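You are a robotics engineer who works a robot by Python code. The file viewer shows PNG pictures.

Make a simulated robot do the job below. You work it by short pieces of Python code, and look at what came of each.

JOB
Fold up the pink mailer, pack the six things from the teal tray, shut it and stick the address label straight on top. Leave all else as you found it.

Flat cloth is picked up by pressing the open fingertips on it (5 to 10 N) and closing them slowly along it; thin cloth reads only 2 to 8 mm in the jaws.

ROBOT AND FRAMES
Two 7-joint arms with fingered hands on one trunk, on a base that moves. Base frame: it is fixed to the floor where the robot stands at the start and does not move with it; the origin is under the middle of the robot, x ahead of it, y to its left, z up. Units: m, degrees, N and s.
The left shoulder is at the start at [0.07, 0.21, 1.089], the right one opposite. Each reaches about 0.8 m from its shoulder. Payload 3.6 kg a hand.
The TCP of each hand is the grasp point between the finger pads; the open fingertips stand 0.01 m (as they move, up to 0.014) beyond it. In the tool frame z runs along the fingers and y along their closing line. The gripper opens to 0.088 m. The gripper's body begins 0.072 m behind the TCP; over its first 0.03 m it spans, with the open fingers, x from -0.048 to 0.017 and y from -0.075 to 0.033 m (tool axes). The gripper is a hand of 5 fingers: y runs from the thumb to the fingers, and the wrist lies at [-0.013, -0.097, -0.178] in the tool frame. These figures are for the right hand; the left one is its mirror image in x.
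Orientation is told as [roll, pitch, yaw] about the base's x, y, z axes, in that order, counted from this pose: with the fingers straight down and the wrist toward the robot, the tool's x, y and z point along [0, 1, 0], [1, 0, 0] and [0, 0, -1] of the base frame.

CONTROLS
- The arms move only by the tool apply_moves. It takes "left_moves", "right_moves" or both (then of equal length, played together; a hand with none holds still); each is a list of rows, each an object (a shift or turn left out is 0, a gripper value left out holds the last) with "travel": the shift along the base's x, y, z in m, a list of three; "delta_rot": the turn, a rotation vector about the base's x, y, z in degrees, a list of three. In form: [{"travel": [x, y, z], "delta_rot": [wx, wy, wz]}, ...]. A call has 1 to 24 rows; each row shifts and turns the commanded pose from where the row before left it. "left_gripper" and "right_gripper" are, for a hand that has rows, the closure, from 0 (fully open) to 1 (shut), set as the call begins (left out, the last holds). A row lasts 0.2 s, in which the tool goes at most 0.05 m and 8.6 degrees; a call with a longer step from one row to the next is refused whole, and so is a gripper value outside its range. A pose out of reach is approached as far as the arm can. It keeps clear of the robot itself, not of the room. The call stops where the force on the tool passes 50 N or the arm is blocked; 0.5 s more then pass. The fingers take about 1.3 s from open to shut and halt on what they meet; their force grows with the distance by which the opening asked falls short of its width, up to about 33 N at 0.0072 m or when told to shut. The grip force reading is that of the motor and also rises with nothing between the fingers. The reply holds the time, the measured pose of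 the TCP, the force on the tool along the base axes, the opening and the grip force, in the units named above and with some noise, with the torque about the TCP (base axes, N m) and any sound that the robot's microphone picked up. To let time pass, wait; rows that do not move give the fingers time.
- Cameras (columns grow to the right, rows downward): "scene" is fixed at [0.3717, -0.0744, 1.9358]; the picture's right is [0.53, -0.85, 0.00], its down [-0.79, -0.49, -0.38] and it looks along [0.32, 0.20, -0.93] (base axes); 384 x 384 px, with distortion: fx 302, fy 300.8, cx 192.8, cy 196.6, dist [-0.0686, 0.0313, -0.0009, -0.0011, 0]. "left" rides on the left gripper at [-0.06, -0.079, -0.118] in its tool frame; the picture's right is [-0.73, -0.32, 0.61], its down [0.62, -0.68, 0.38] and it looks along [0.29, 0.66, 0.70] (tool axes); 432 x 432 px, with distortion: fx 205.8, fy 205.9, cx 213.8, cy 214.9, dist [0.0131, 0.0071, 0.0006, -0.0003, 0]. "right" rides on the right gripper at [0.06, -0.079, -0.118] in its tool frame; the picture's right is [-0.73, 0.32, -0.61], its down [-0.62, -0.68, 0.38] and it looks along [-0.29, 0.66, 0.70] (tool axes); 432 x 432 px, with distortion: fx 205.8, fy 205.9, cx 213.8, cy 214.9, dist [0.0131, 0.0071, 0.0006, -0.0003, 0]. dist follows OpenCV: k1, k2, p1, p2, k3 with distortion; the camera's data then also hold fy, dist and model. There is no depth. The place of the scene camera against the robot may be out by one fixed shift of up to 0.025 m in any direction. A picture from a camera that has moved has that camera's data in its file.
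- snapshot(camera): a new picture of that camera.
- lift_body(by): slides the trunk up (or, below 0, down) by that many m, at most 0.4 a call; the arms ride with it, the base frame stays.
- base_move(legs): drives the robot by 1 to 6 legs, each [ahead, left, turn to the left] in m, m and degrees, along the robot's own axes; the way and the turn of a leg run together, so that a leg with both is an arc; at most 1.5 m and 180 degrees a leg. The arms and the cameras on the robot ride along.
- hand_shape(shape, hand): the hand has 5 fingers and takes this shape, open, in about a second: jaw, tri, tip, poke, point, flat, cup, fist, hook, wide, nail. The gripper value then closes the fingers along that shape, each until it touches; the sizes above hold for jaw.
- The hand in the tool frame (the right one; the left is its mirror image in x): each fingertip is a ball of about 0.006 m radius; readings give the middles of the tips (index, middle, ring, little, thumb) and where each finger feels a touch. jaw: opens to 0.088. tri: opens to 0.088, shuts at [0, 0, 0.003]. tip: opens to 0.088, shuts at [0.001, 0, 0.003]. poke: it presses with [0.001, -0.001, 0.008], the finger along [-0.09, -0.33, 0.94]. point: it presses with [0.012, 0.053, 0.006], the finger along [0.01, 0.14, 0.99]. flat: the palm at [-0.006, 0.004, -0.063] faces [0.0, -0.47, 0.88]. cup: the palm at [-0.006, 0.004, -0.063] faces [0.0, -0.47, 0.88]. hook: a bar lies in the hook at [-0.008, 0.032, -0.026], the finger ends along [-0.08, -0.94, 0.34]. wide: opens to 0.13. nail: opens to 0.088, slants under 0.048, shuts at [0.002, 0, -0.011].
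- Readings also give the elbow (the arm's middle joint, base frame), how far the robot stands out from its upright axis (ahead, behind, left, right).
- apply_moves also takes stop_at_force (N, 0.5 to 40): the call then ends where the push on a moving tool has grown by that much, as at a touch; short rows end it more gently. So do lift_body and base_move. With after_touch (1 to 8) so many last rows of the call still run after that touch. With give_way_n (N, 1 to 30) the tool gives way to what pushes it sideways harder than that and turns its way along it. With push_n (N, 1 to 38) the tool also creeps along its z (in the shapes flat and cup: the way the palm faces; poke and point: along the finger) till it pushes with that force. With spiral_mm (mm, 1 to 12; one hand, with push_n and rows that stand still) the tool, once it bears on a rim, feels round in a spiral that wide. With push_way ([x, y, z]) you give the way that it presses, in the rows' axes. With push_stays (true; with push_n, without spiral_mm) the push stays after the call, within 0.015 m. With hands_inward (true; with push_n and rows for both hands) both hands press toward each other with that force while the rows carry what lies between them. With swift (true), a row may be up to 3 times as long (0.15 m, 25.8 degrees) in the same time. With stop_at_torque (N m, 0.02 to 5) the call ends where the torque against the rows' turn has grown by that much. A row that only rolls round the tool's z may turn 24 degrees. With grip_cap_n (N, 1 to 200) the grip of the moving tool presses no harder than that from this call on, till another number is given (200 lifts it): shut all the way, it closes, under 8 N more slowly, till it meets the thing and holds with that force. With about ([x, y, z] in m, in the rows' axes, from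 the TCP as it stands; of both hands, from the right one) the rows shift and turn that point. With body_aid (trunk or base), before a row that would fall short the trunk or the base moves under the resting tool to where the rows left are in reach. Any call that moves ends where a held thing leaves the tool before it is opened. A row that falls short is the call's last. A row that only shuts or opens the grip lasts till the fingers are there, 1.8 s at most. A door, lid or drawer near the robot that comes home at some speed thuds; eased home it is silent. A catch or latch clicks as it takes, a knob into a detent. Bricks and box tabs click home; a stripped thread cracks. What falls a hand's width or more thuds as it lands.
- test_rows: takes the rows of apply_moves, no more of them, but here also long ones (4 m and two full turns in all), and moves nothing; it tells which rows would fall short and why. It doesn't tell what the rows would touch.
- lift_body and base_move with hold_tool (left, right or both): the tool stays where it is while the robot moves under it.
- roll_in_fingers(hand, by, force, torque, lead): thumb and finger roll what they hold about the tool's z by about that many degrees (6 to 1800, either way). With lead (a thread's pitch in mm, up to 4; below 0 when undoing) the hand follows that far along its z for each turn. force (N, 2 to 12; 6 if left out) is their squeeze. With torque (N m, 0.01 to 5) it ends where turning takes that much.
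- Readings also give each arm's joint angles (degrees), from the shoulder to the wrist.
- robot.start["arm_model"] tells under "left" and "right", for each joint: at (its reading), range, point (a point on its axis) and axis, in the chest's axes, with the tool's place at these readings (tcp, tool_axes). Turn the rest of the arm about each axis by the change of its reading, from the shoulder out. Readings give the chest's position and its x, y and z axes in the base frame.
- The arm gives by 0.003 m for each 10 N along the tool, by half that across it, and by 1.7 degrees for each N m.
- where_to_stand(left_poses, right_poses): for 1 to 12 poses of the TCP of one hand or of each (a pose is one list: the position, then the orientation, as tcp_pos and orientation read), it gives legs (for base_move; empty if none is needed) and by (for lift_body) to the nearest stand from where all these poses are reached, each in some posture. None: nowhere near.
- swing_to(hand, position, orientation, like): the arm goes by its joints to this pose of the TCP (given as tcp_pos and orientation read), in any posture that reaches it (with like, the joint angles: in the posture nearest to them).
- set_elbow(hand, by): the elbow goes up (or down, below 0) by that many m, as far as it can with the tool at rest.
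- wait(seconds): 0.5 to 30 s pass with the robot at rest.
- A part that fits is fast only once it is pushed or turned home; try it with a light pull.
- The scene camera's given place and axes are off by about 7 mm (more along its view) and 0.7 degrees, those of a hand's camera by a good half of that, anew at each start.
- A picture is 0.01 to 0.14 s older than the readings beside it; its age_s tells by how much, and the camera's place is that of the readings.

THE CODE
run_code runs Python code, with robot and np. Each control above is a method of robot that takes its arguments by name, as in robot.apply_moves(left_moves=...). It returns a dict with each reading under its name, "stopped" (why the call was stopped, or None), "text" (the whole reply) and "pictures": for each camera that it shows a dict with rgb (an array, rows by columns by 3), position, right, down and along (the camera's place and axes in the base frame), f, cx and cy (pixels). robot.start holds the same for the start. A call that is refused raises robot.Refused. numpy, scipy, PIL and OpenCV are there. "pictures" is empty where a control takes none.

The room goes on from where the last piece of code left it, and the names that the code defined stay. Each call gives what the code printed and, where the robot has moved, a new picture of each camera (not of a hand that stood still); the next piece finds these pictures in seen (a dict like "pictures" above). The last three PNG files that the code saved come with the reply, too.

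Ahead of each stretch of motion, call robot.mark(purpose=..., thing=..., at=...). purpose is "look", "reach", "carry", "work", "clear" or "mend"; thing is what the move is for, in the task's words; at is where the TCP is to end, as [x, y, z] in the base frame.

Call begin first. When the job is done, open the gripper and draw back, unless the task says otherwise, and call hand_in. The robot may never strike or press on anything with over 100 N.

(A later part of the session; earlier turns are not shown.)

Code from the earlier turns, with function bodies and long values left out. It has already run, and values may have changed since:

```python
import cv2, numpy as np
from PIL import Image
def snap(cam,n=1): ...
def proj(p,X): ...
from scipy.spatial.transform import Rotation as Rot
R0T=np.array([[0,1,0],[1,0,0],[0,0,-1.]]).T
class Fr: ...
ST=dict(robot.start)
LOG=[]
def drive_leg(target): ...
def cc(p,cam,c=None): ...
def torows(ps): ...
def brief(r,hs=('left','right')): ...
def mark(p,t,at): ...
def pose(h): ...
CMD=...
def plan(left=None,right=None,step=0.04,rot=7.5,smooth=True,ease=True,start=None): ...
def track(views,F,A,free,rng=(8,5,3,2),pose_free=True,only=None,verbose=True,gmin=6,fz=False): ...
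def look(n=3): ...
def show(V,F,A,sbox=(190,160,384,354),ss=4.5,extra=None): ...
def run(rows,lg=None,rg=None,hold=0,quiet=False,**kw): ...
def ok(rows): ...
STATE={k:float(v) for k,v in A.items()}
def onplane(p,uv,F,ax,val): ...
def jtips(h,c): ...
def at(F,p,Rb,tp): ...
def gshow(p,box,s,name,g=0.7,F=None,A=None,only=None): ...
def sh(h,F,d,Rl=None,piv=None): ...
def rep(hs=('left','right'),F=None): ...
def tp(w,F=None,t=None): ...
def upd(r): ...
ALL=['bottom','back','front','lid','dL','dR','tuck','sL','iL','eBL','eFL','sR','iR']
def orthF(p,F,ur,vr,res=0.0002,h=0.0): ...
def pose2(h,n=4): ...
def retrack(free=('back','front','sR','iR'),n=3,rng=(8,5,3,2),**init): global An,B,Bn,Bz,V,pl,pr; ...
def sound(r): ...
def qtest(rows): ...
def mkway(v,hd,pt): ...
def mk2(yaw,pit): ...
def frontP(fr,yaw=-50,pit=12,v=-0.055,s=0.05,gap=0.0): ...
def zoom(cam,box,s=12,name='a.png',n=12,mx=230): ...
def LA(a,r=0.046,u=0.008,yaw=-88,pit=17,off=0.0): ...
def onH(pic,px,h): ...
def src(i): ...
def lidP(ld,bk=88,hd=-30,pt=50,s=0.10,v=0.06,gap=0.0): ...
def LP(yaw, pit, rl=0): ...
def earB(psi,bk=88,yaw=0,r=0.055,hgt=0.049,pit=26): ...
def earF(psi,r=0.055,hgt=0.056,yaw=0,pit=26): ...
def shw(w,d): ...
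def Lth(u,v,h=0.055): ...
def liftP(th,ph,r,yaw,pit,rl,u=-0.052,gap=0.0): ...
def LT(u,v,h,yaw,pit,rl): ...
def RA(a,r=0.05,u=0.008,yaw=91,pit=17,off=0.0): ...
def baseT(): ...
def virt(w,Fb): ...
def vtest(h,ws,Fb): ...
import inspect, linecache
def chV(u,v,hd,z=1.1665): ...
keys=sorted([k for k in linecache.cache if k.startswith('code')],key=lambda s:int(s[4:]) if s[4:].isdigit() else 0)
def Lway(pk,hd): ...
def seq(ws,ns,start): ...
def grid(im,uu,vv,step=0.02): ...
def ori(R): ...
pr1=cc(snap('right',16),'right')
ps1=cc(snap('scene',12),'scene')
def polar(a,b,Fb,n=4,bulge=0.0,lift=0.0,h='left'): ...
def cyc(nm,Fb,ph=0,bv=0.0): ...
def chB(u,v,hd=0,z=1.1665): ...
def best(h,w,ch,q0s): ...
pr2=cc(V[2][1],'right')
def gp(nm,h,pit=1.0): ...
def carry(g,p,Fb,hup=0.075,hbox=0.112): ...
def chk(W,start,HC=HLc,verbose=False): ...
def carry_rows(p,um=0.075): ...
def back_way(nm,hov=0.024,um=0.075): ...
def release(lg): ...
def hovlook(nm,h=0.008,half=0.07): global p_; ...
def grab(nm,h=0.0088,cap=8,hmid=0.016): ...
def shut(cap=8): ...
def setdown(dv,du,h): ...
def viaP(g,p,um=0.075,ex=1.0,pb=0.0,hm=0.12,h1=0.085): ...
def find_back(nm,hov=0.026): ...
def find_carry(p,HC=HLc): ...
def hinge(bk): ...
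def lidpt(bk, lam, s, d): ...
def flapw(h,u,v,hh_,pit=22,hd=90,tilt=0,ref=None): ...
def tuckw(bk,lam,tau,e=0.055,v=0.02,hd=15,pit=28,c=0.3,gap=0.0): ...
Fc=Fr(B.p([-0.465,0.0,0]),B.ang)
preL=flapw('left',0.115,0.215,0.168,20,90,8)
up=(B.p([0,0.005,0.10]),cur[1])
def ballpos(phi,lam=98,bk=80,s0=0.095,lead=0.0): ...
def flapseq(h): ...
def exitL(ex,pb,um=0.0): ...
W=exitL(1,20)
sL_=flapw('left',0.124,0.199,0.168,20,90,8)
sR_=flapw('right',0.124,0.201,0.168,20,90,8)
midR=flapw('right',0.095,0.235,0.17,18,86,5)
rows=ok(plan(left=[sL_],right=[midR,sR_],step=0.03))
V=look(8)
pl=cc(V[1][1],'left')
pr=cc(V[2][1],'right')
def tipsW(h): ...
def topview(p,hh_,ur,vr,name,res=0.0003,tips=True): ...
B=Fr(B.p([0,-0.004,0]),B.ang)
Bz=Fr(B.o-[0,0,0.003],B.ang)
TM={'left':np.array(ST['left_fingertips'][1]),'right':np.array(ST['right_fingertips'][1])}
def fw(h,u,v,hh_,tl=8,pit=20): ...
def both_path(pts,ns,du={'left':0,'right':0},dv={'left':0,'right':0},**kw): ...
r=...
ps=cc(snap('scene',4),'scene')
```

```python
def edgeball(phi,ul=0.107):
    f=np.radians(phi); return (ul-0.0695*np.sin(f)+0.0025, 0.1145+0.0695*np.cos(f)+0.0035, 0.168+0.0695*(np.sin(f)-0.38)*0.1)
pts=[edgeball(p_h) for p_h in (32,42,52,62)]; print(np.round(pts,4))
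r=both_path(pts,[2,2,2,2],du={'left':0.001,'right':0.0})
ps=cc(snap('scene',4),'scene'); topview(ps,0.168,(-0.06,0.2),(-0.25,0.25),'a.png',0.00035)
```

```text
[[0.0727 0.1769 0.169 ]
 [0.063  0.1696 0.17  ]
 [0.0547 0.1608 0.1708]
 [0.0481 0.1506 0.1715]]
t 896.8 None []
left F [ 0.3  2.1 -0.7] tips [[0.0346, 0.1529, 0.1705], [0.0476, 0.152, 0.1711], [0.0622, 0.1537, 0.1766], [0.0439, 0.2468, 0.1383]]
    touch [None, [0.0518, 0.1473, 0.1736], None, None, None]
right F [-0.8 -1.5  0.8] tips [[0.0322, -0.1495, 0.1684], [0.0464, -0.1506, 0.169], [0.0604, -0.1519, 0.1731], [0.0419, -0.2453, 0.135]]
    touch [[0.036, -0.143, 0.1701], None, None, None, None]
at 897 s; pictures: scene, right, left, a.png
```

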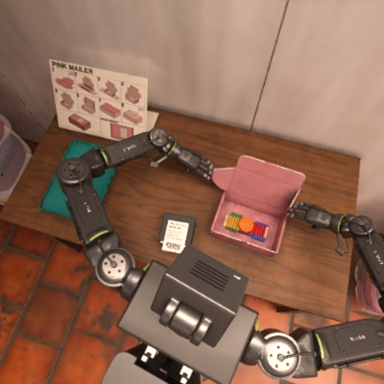

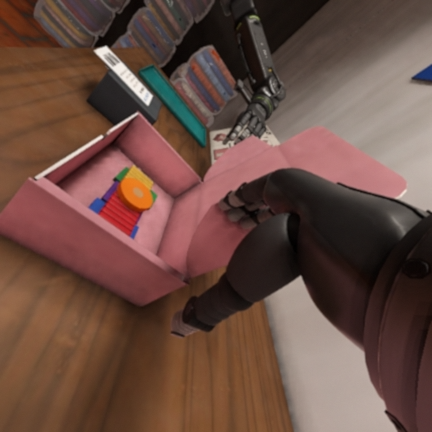

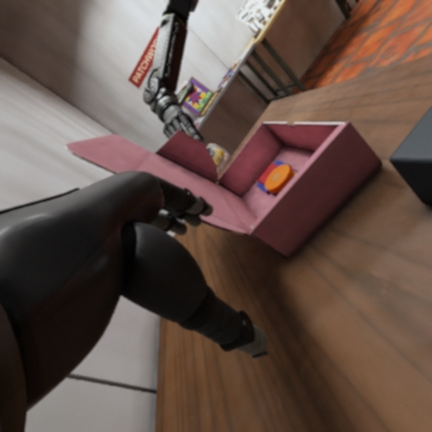

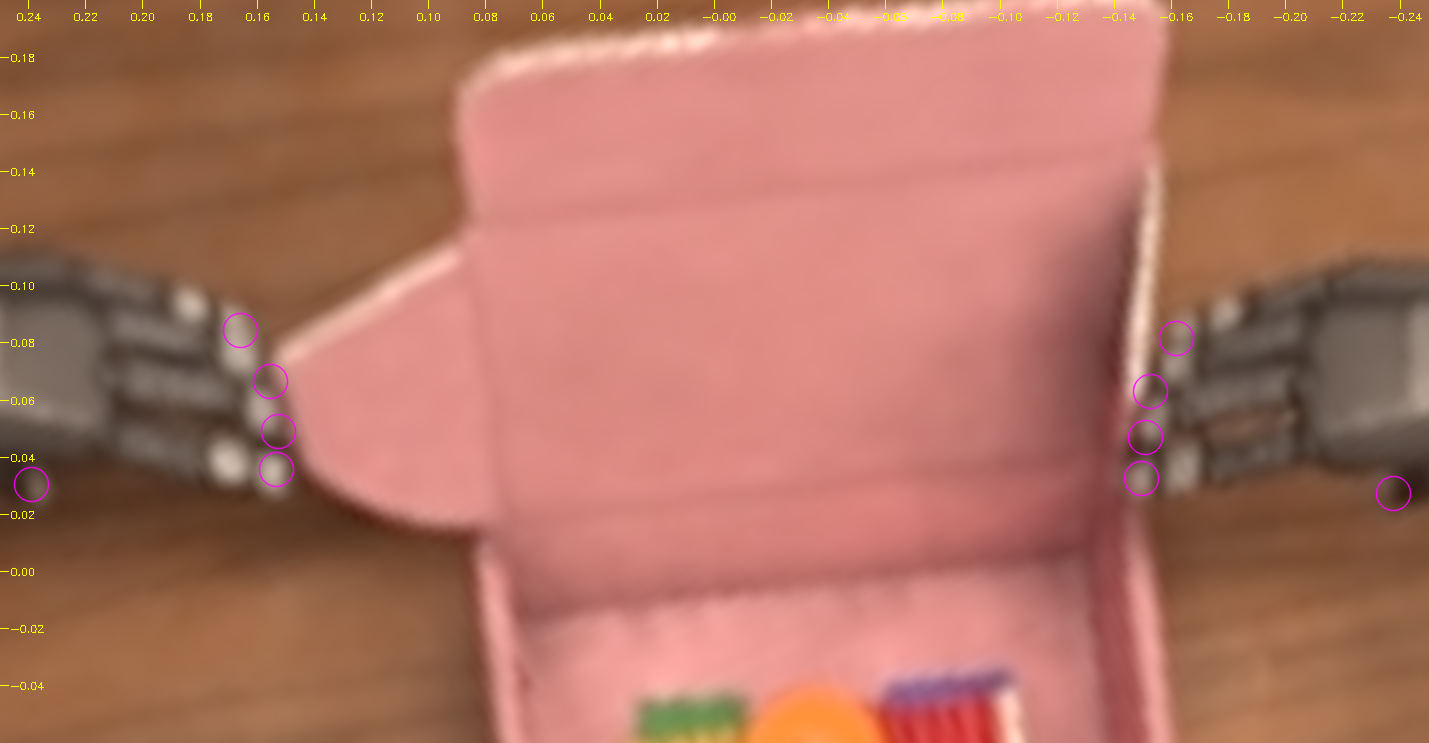

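```python
r=upd(robot.wait(seconds=1.5))
for h in('left','right'): print(h,(B.R.T@np.array(ST[h+'_mean force'])).round(2))
rep()
B0=Fr(B.o.copy(),B.ang)
V=look(4); pl=cc(V[1][1],'left'); pr=cc(V[2][1],'right'); ps=cc(V[0][1],'scene')
Fi=Fr(Bz.p([-0.022,-0.04,0]),Bz.ang+5.5)
Bn,An=track(V,Fi,{**STATE,'dL':13,'dR':97},['back','lid','tuck','dL','dR'],only=ALL,rng=(8,5,3,2))
print(B0.inv(Bn.o),Bn.ang-B0.ang)
show(V,Bn,An,(190,130,340,280),5.5)
```

```text
left [ 0.19  2.24 -0.61]
right [-0.19 -1.27  0.52]
left F [ 0.5  1.5 -1.4] tips [[0.0347, 0.1524, 0.1707], [0.0477, 0.1516, 0.1713], [0.0623, 0.1533, 0.1768], [0.0439, 0.2463, 0.1385]]
    touch [None, [0.0521, 0.1459, 0.1735], None, None, None]
right F [-0.6 -1.1  0.3] tips [[0.0333, -0.1554, 0.165], [0.0465, -0.151, 0.1688], [0.0605, -0.1523, 0.1728], [0.042, -0.2456, 0.1348]]
    touch [None, [0.046, -0.1445, 0.1829], None, None, None]
track [-0.0061  0.175 ] -3.5 {'back': 80.3, 'lid': 2.9, 'tuck': -3.3, 'dL': 11.7, 'dR': 94.9} med 0.39 [231, 182, 163]
[-0.0172 -0.0413 -0.003 ] 7.190903697431848
at 904 s; pictures: scene, a.png, b.png, c.png
```

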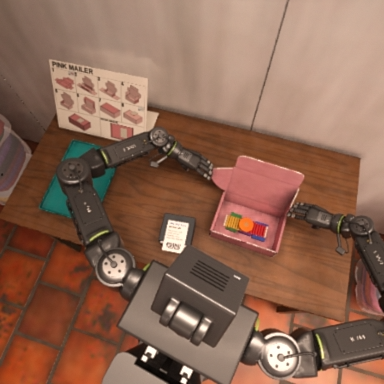

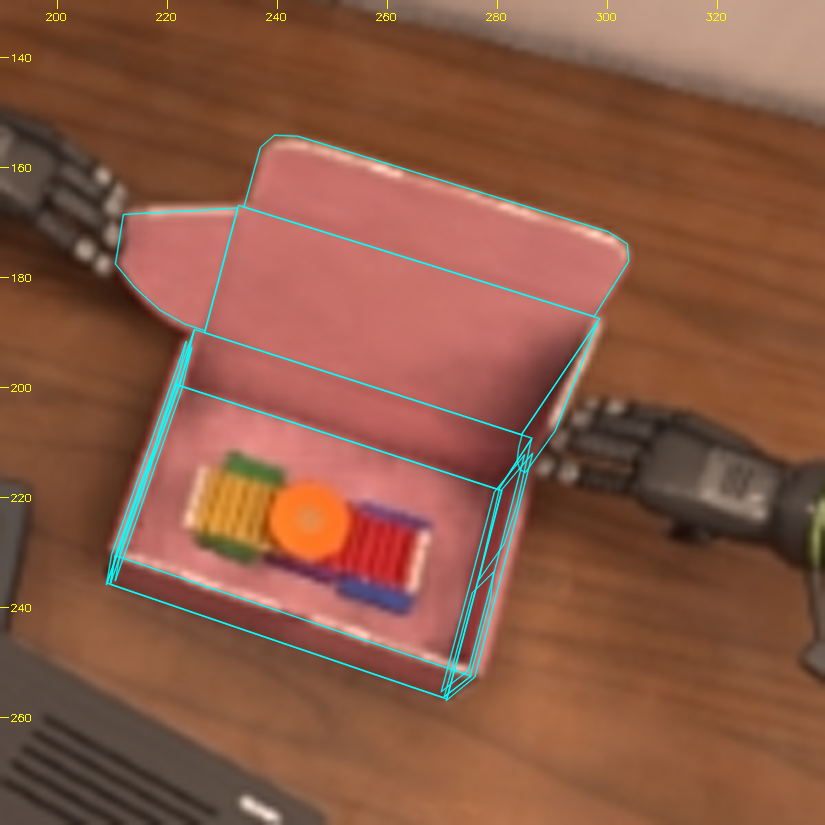

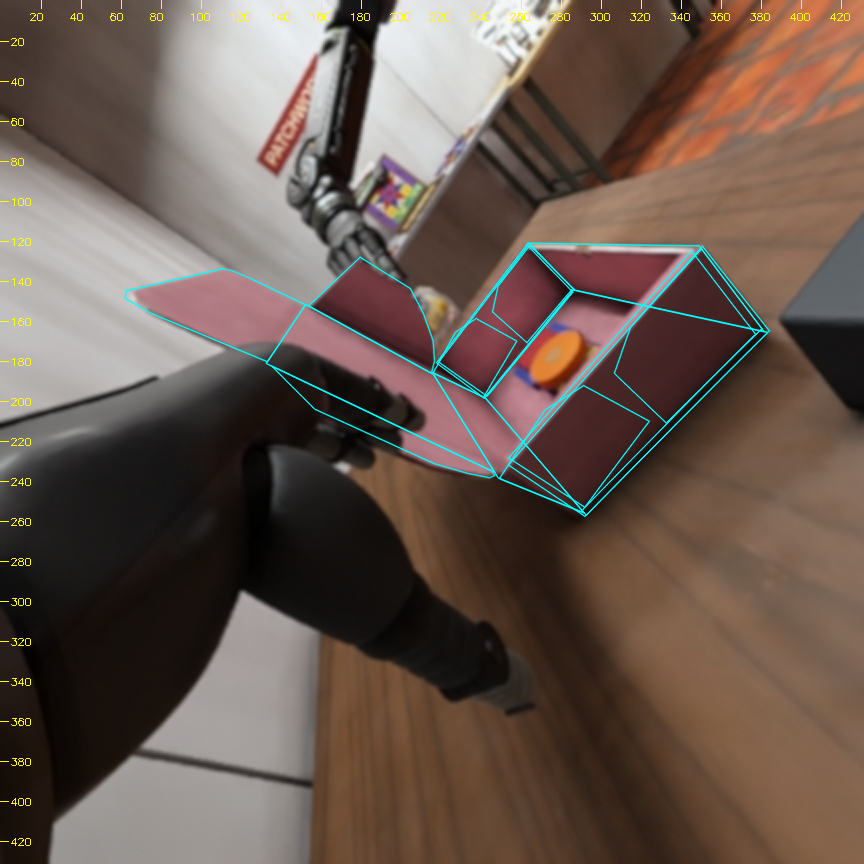

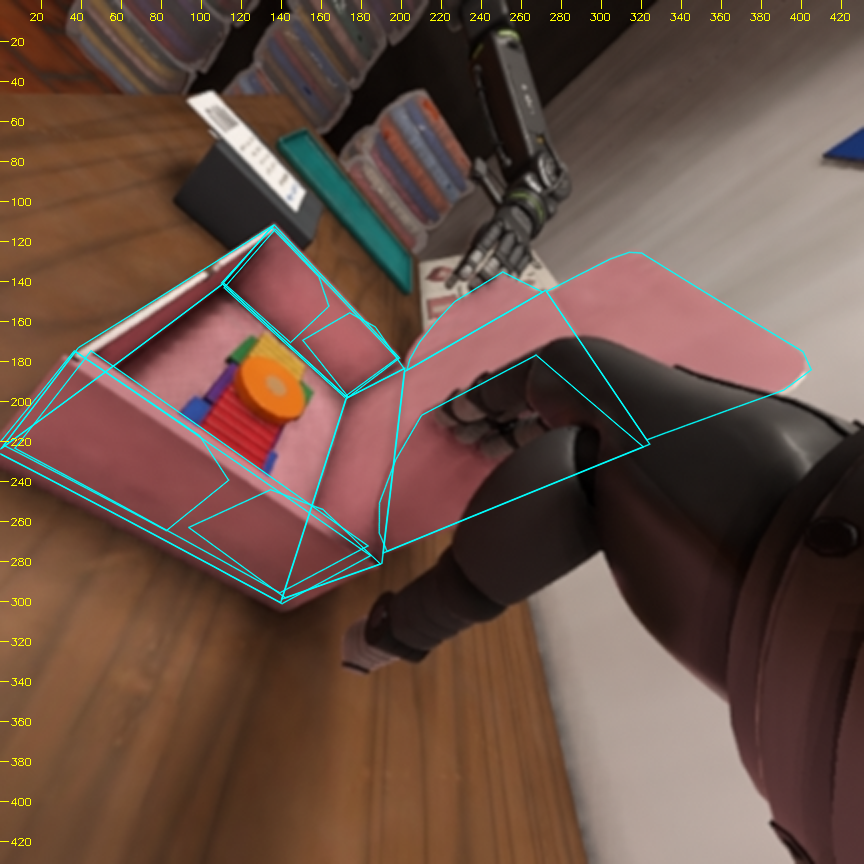

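```python
for r_ in LOG[-4:]:
    print(r_['time_s'],list(r_.get('pictures',{}).keys()),(B0.R.T@np.array(r_['left_wrist_force'])).round(1),(B0.R.T@np.array(r_['right_wrist_force'])).round(1),r_.get('left_mean force'),r_.get('right_mean force'))
r_=[x for x in LOG if abs(x['time_s']-886.6)<0.06][0]
Vp=[(c,dict(p,rgbf=p['rgb'].astype(float))) for c,p in r_['pictures'].items()]
Bp,Ap=track(Vp,Fr(B0.o-[0,0,0.003],B0.ang),{**STATE,'dL':15,'dR':25},['back','lid','tuck','dL','dR'],only=ALL,rng=(6,4,3,2)); print(B0.inv(Bp.o),Bp.ang-B0.ang)
r_=[x for x in LOG if abs(x['time_s']-876)<17 and x['time_s']<880][-1]
Vp0=[(c,dict(p,rgbf=p['rgb'].astype(float))) for c,p in r_['pictures'].items()]
Bp,Ap=track(Vp0,Fr(B0.o-[0,0,0.003],B0.ang),{**STATE,'dL':0,'dR':0},['back','lid','tuck','dL','dR'],only=ALL,rng=(6,4,3,2)); print(r_['time_s'],B0.inv(Bp.o),Bp.ang-B0.ang)
for k in keys:
    s=''.join(linecache.cache[k][2])
import re
print([ (x['time_s']) for x in LOG][:200])
```

```text
860.2 [] [-0.  -0.3  0.6] [-0.9  0.4  0.4] None None
886.6 [] [1.  7.4 2.5] [-0.9 -8.6  1.2] None None
896.8 [] [ 0.3  2.1 -0.7] [-0.8 -1.5  0.8] None None
898.6 [] [ 0.5  1.5 -1.4] [-0.6 -1.1  0.3] [-0.03, 2.25, -0.61] [-0.07, -1.28, 0.52]
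Traceback (most recent call last):
  File "code328", line 4, in <module>
    Vp=[(c,dict(p,rgbf=p['rgb'].astype(float))) for c,p in r_['pictures'].items()]
                                                           ~~^^^^^^^^^^^^
KeyError: 'pictures'
at 904 s; pictures: none, as the robot has not moved
```

```python
def trk(free=('back','lid','tuck','dL','dR'),n=2,rng=(6,4,3,2),init=None,F=None,**kw):
    global V,pl,pr,ps,B,Bz
    V=look(n); pl=cc(V[1][1],'left'); pr=cc(V[2][1],'right'); ps=cc(V[0][1],'scene')
    Bn,An=track(V,F or Bz,{**STATE,**kw},list(free),only=ALL,rng=rng)
    B=Fr([Bn.o[0],Bn.o[1],B.o[2]],Bn.ang); Bz=Bn; STATE.update(An)
B=Fr([Bn.o[0],Bn.o[1],B.o[2]],Bn.ang); Bz=Bn; STATE.update(An)
mark('mend','right flap of the lid',sh('right',B0,(0,-0.012,0))[0])
r=run({'right':torows(seq([sh('right',B0,(0.0,-0.012,0))],[2],CMD['right']))},hold=3,quiet=True)
for h in('left','right'): print(h,(B.R.T@np.array(ST.get(h+'_mean force',ST[h+'_wrist_force']))).round(2))
rep(); trk(dR=85); show(V,Bz,STATE,(190,130,340,280),5.5)
```

```text
left [0.12 1.37 0.22]
right [ 0.23 -0.89 -0.34]
left F [-0.1  0.6  0.6] tips [[0.0758, 0.1859, 0.1707], [0.0885, 0.1834, 0.1714], [0.1026, 0.1836, 0.1767], [0.0967, 0.2779, 0.1384]]
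    touch [None, [0.0927, 0.1799, 0.1682], [0.098, 0.1812, 0.18], None, None]
right F [ 0.4 -1.3  0.1] tips [[0.0338, -0.1281, 0.1669], [0.0479, -0.1281, 0.1699], [0.0616, -0.1312, 0.174], [0.0316, -0.2215, 0.136]]
    touch [None, [0.0461, -0.1207, 0.1838], None, None, None]
track [-0.0058  0.1751] -3.8 {'back': 80.3, 'lid': 4.0, 'tuck': -3.2, 'dL': 10.7, 'dR': 86.9} med 0.44 [219, 183, 158]
at 910 s; pictures: scene, right, a.png, b.png, c.png
```

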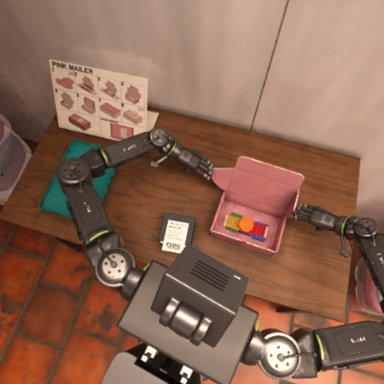

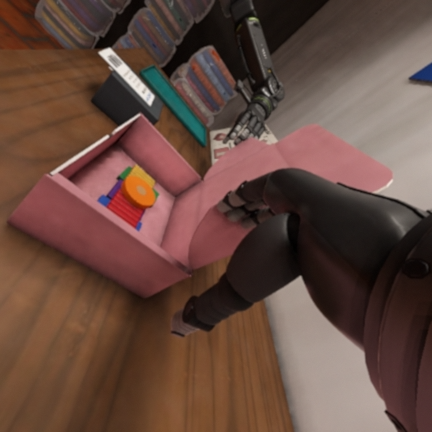

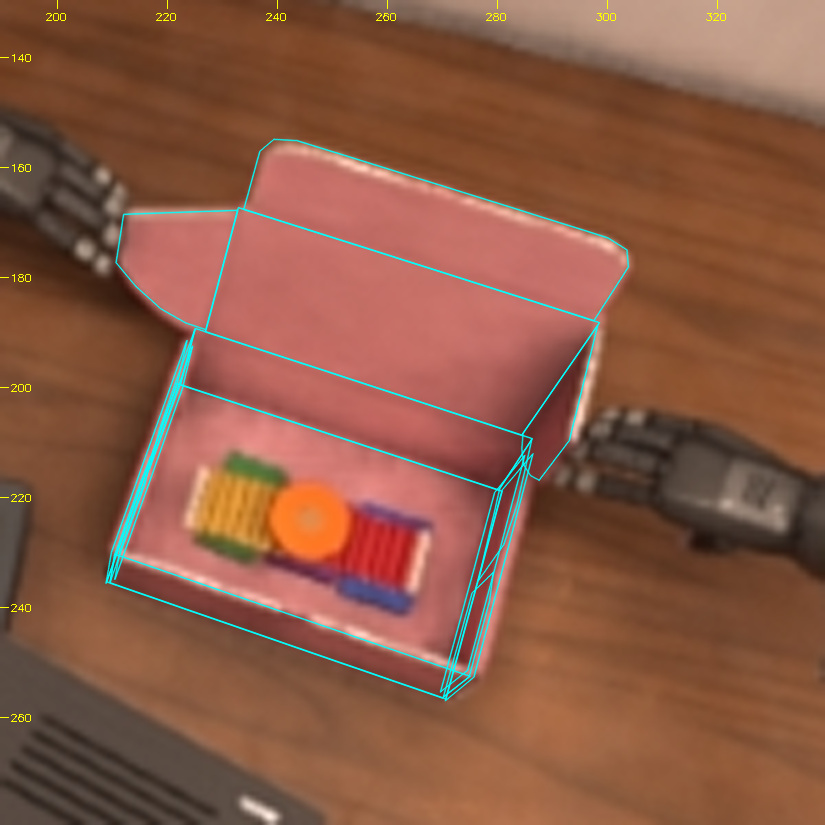

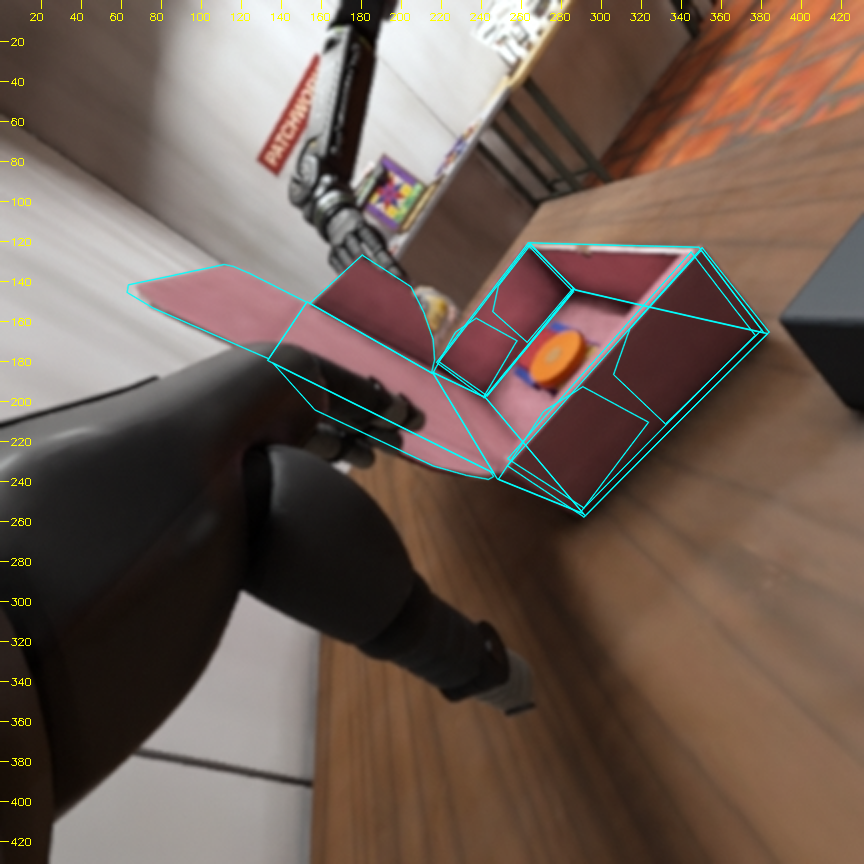

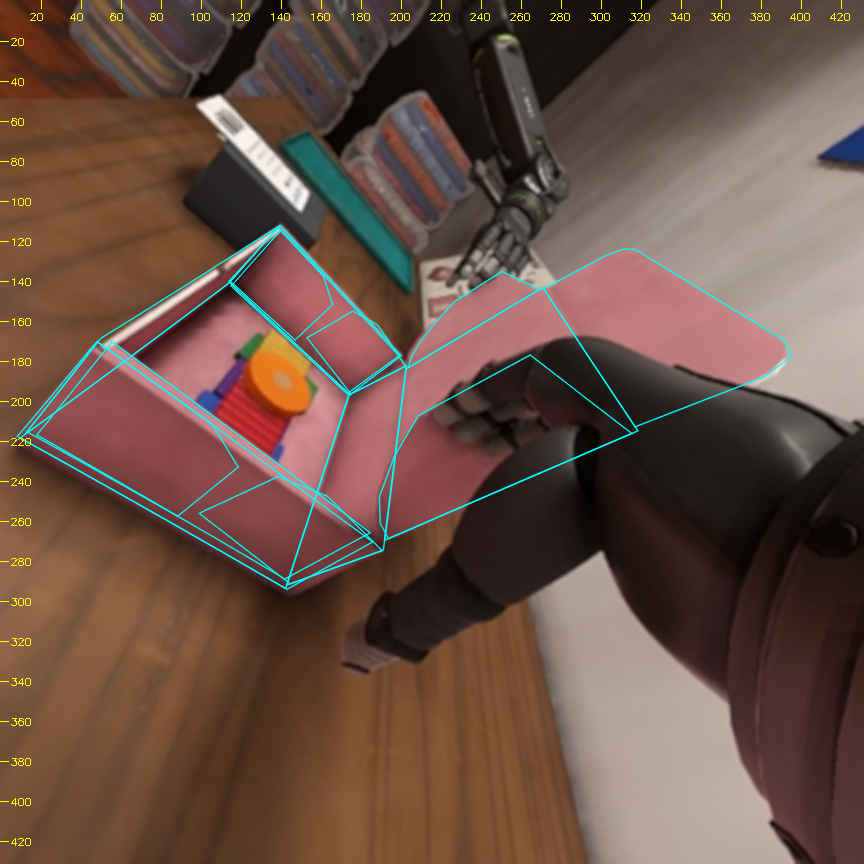

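```python
def fwi(h,u,v,hh_,hd=90,tl=8,pit=20,i=0): return flapw(h,u,v,hh_,pit,hd,tl,jtips(h,0)[i])
CMD['right']=pose2('right',3); print(tp(CMD['right'],B,jtips('right',0)).round(4))
W=[fwi('right',0.056,0.145,0.163,87),fwi('right',0.077,0.136,0.158,91),fwi('right',0.0725,0.125,0.158,92),fwi('right',0.072,0.1205,0.158,92)]
rows={'right':torows(seq(W,[3,3,2,1],CMD['right']))}; print(qtest(rows))
assert 'every row' in qtest(rows)
r=run(rows,hold=3,quiet=True)
def mf():
    for h in('left','right'): print(h,'mean F',(B.R.T@np.array(ST.get(h+'_mean force',ST[h+'_wrist_force']))).round(2))
mf(); trk(dR=90); rep(); show(V,Bz,STATE,(190,130,340,280),5.5)
```

```text
[[ 0.0345 -0.1278  0.1678]
 [ 0.0485 -0.1282  0.1692]
 [ 0.0618 -0.1309  0.1739]
 [ 0.0716 -0.1394  0.19  ]
 [ 0.0327 -0.2218  0.1362]]
every row is in reach
left mean F [-0.24  4.79  0.39]
right mean F [ 0.3  -6.09  0.91]
track [-0.0059  0.1779] -3.8 {'back': 80.8, 'lid': 3.1, 'tuck': -2.5, 'dL': 10.4, 'dR': 90.8} med 0.37 [210, 185, 145]
left F [-0.1  6.  -0.7] tips [[0.0752, 0.1841, 0.1706], [0.088, 0.1817, 0.1712], [0.1021, 0.1821, 0.1765], [0.0953, 0.2762, 0.1382]]
    touch [None, [0.0926, 0.1802, 0.1711], [0.0968, 0.1802, 0.1832], None, None]
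right F [ 1.  -6.3  0.6] tips [[0.0739, -0.1231, 0.1578], [0.0879, -0.1247, 0.1587], [0.1019, -0.1253, 0.1623], [0.0861, -0.2183, 0.1256]]
    touch [None, [0.0866, -0.1177, 0.1726], [0.1008, -0.1193, 0.1618], None, None]
at 923 s; pictures: scene, right, a.png, b.png, c.png
```

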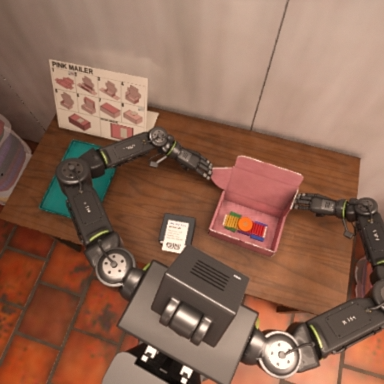

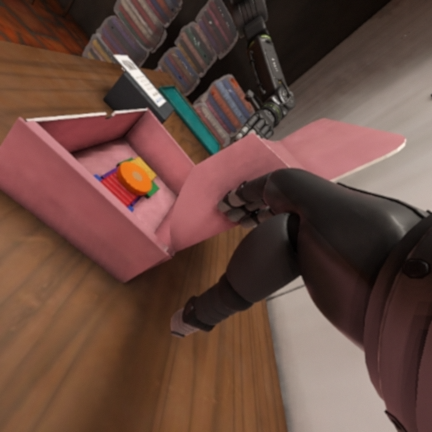

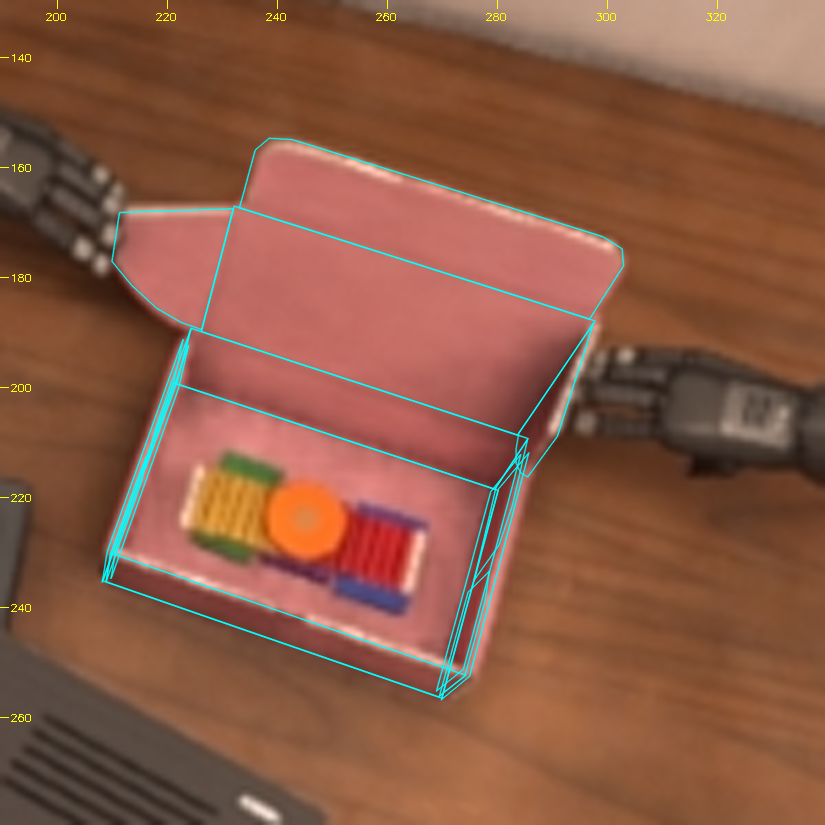

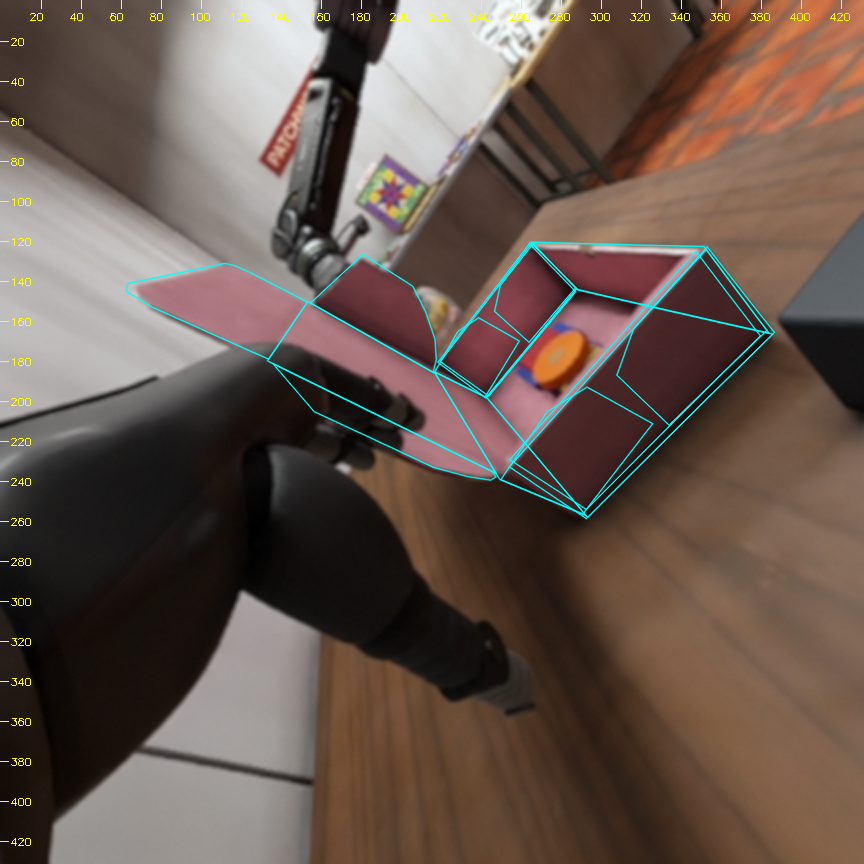

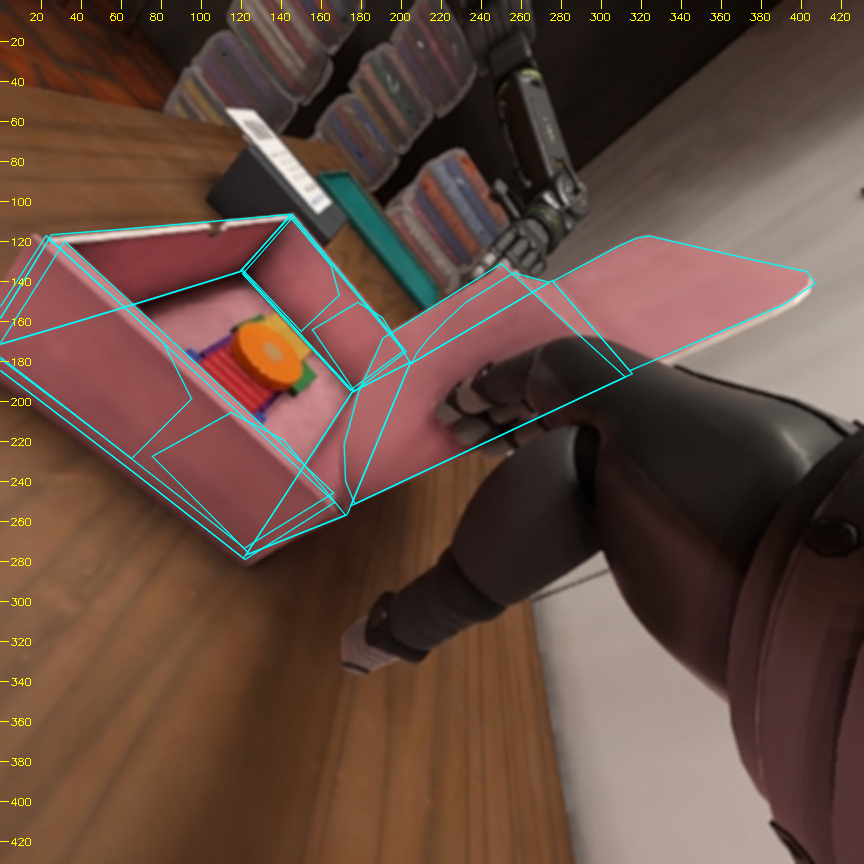

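```python
CMD['left']=pose2('left',3); tl0=tp(CMD['left'],B,jtips('left',0)); print(tl0.round(4))
RL=B.R.T@CMD['left'][1]
def ringw(phi,d=0.066,uc=0.1075,hh_=0.1765,R=None,i=2):
    f=np.radians(phi); return at(B,[uc-d*np.sin(f)+0.0072*np.cos(f),0.1145+d*np.cos(f)+0.0072*np.sin(f),hh_+0.1*d*(np.sin(f)-0.18)],RL if R is None else R,jtips('left',0)[i])
print(tp(ringw(10.4,0.0675),B,jtips('left',0))[2])
mark('work','left flap of the lid',ringw(95)[0])
r=run({'left':torows(seq([ringw(20,0.0665),ringw(30,0.066)],[2,2],CMD['left']))},hold=3,quiet=True)
mf(); trk(dL=30,n=1); rep()
```

```text
[[0.0749 0.1853 0.1702]
 [0.0886 0.1824 0.1716]
 [0.1021 0.1819 0.1762]
 [0.1138 0.188  0.1922]
 [0.0951 0.2767 0.1377]]
[0.1024 0.1822 0.1765]
left mean F [-0.67  6.04 -0.19]
right mean F [ 0.71 -6.84  0.02]
track [-0.0039  0.1796] -4.4 {'back': 80.5, 'lid': 3.6, 'tuck': -2.6, 'dL': 33.4, 'dR': 89.3} med 0.34 [208, 169, 130]
left F [-1.   5.8 -1. ] tips [[0.0502, 0.1759, 0.1752], [0.0629, 0.1736, 0.1759], [0.0771, 0.1741, 0.1812], [0.0697, 0.2682, 0.143]]
    touch [None, [0.0679, 0.1714, 0.1753], [0.0737, 0.1693, 0.1843], None, None]
right F [ 0.4 -6.5  0.7] tips [[0.0745, -0.1254, 0.159], [0.0877, -0.1238, 0.1598], [0.1001, -0.1247, 0.1654], [0.0866, -0.2188, 0.1261]]
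    touch [None, [0.0917, -0.1184, 0.1607], [0.1011, -0.119, 0.1637], None, None]
at 933 s; pictures: scene, left
```

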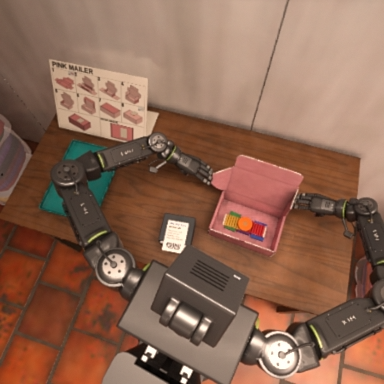

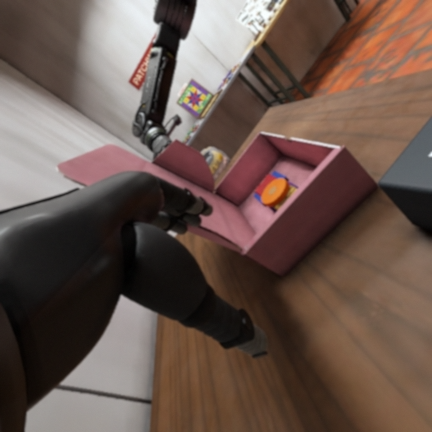

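```python
def couple(h,pt):
    F=B.R.T@np.array(ST[h+'_wrist_force']); M=B.R.T@np.array(ST[h+'_moment']); P=B.inv(pose(h)[0]); return (M-np.cross(np.array(pt)-P,F)).round(3)
print('couple at contact',couple('left',[0.071,0.170,0.18]))
r=run({'left':torows(seq([ringw(42,0.0655),ringw(54,0.065),ringw(66,0.064)],[2,2,2],CMD['left']))},hold=3,quiet=True)
mf(); trk(dL=66,n=1); rep()
```

```text
couple at contact [-0.048  0.075  0.081]
left mean F [-0.6   1.8   0.81]
right mean F [ 0.53 -3.06 -0.11]
track [-0.0026  0.1829] -5.1 {'back': 81.5, 'lid': 1.7, 'tuck': -1.4, 'dL': 70.8, 'dR': 84.9} med 0.42 [197, 143, 157]
left F [-1.   1.5  1. ] tips [[0.0235, 0.1451, 0.1772], [0.0391, 0.1408, 0.1792], [0.0489, 0.1435, 0.1809], [0.043, 0.2375, 0.1452]]
    touch [None, [0.0421, 0.1373, 0.1759], [0.0442, 0.1394, 0.181], None, None]
right F [ 1.9 -2.2  0.8] tips [[0.0747, -0.1255, 0.1582], [0.0896, -0.1246, 0.1585], [0.1003, -0.1243, 0.1645], [0.0883, -0.2187, 0.1255]]
    touch [None, [0.0864, -0.1181, 0.1729], None, None, None]
at 942 s; pictures: scene, left
```

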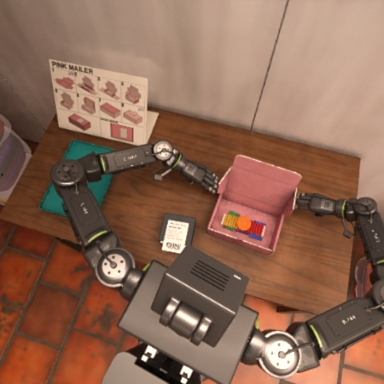

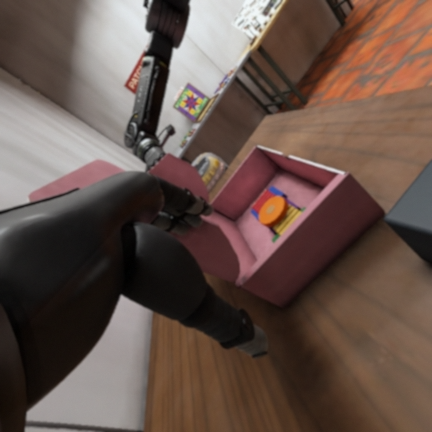

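```python
for h in('left','right'): CMD[h]=pose2(h,3)
RL=B.R.T@CMD['left'][1]; print(Rot.from_matrix(RL@R0T.T).as_euler('xyz',degrees=True).round(1)); uc=lidpt(81.3,96.8,0.103,0)[0]; print(uc)
WL=[ringw(83,0.0645,uc),ringw(96,0.064,uc)]; WL.append(shw(WL[-1],(0.009,0.0005,-0.007))); WL.append(shw(WL[-1],(0.008,0.001,-0.006)))
WR_=[fwi('right',0.0735,0.1225,0.158,87),fwi('right',0.073,0.1212,0.158,86)]; WR_+=[WR_[-1]]*2
rows={'left':torows(seq(WL,[2,2,2,2],CMD['left'])),'right':torows(seq(WR_,[2,2,2,2],CMD['right']))}
t=qtest(rows); assert 'every row' in t,t
mark('work','side flaps of the lid',WL[-1][0])
r=run(rows,hold=3,quiet=True)
mf(); trk(dL=94,dR=92,n=2); rep(); show(V,Bz,STATE,(190,130,340,280),5.5)
```

```text
[  8.4 -19.9 -99.2]
0.10471832230472909
left mean F [-0.77  2.26  0.99]
right mean F [ 0.7  -2.   -0.66]
track [-0.0043  0.1862] -4.5 {'back': 80.7, 'lid': 1.9, 'tuck': -3.5, 'dL': 102.8, 'dR': 86.6} med 0.31 [200, 116, 173]
left F [-0.9  1.8  0.5] tips [[0.0333, 0.1139, 0.1626], [0.0466, 0.1123, 0.1643], [0.0602, 0.1103, 0.1689], [0.0538, 0.206, 0.1304]]
    touch [None, None, [0.064, 0.1049, 0.1658], None, None]
right F [-0.  -2.  -0.8] tips [[0.0742, -0.1235, 0.1587], [0.0874, -0.1239, 0.1588], [0.0996, -0.1259, 0.1651], [0.0751, -0.2176, 0.1254]]
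    touch [[0.0706, -0.1167, 0.1574], None, None, None, None]
at 952 s; pictures: scene, right, left, a.png, b.png, c.png
```

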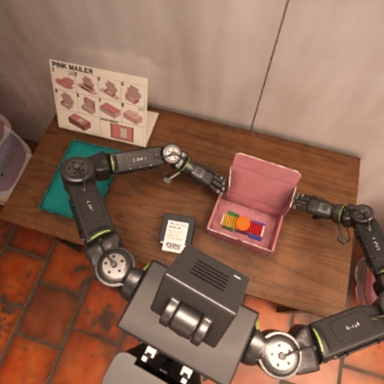

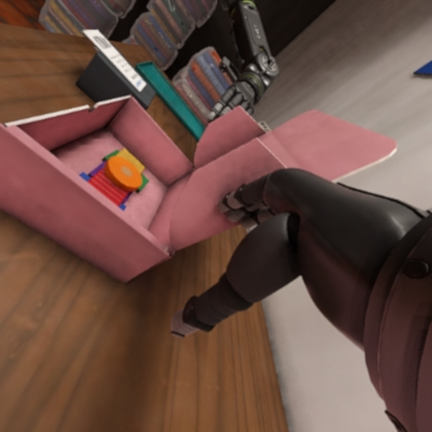

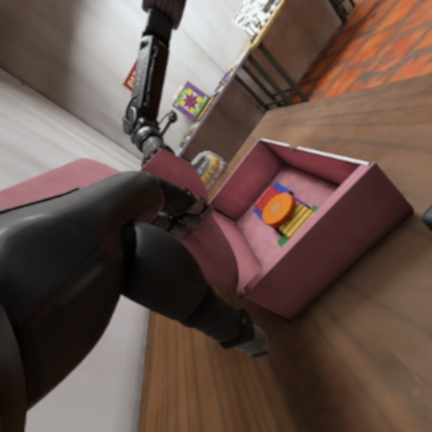

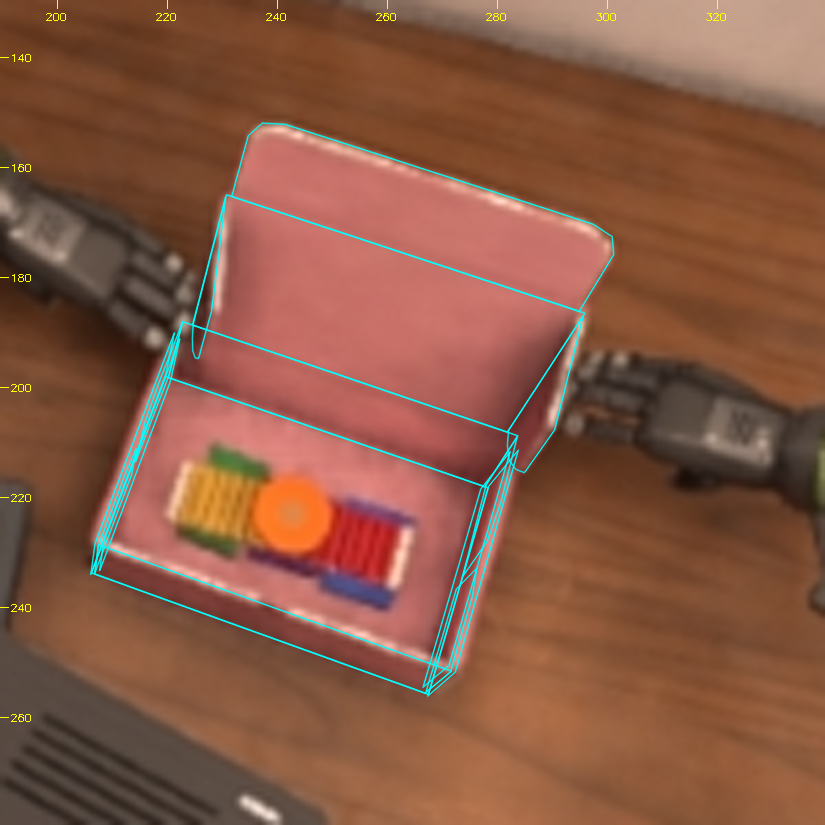

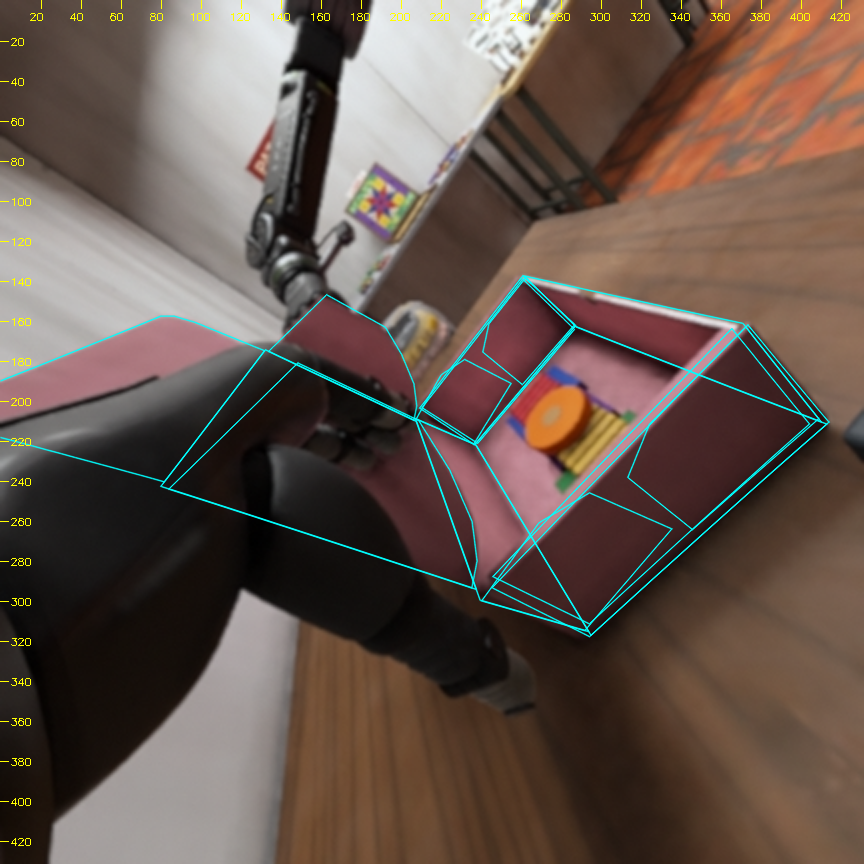

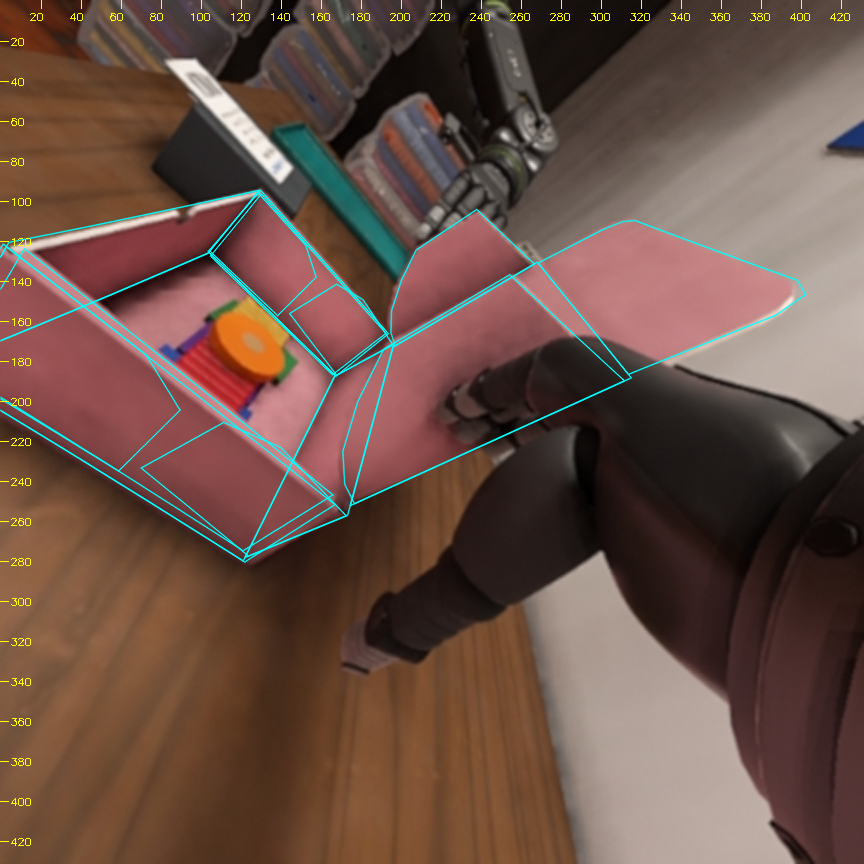

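```python
gshow(pr2,(60,30,170,145),8,'a.png',0.6); gshow(ps1,(150,205,205,262),15,'b.png',0.7); gshow(pr1,(0,0,190,170),5,'c.png',0.6)
```

```text
at 952 s; pictures: a.png, b.png, c.png
```

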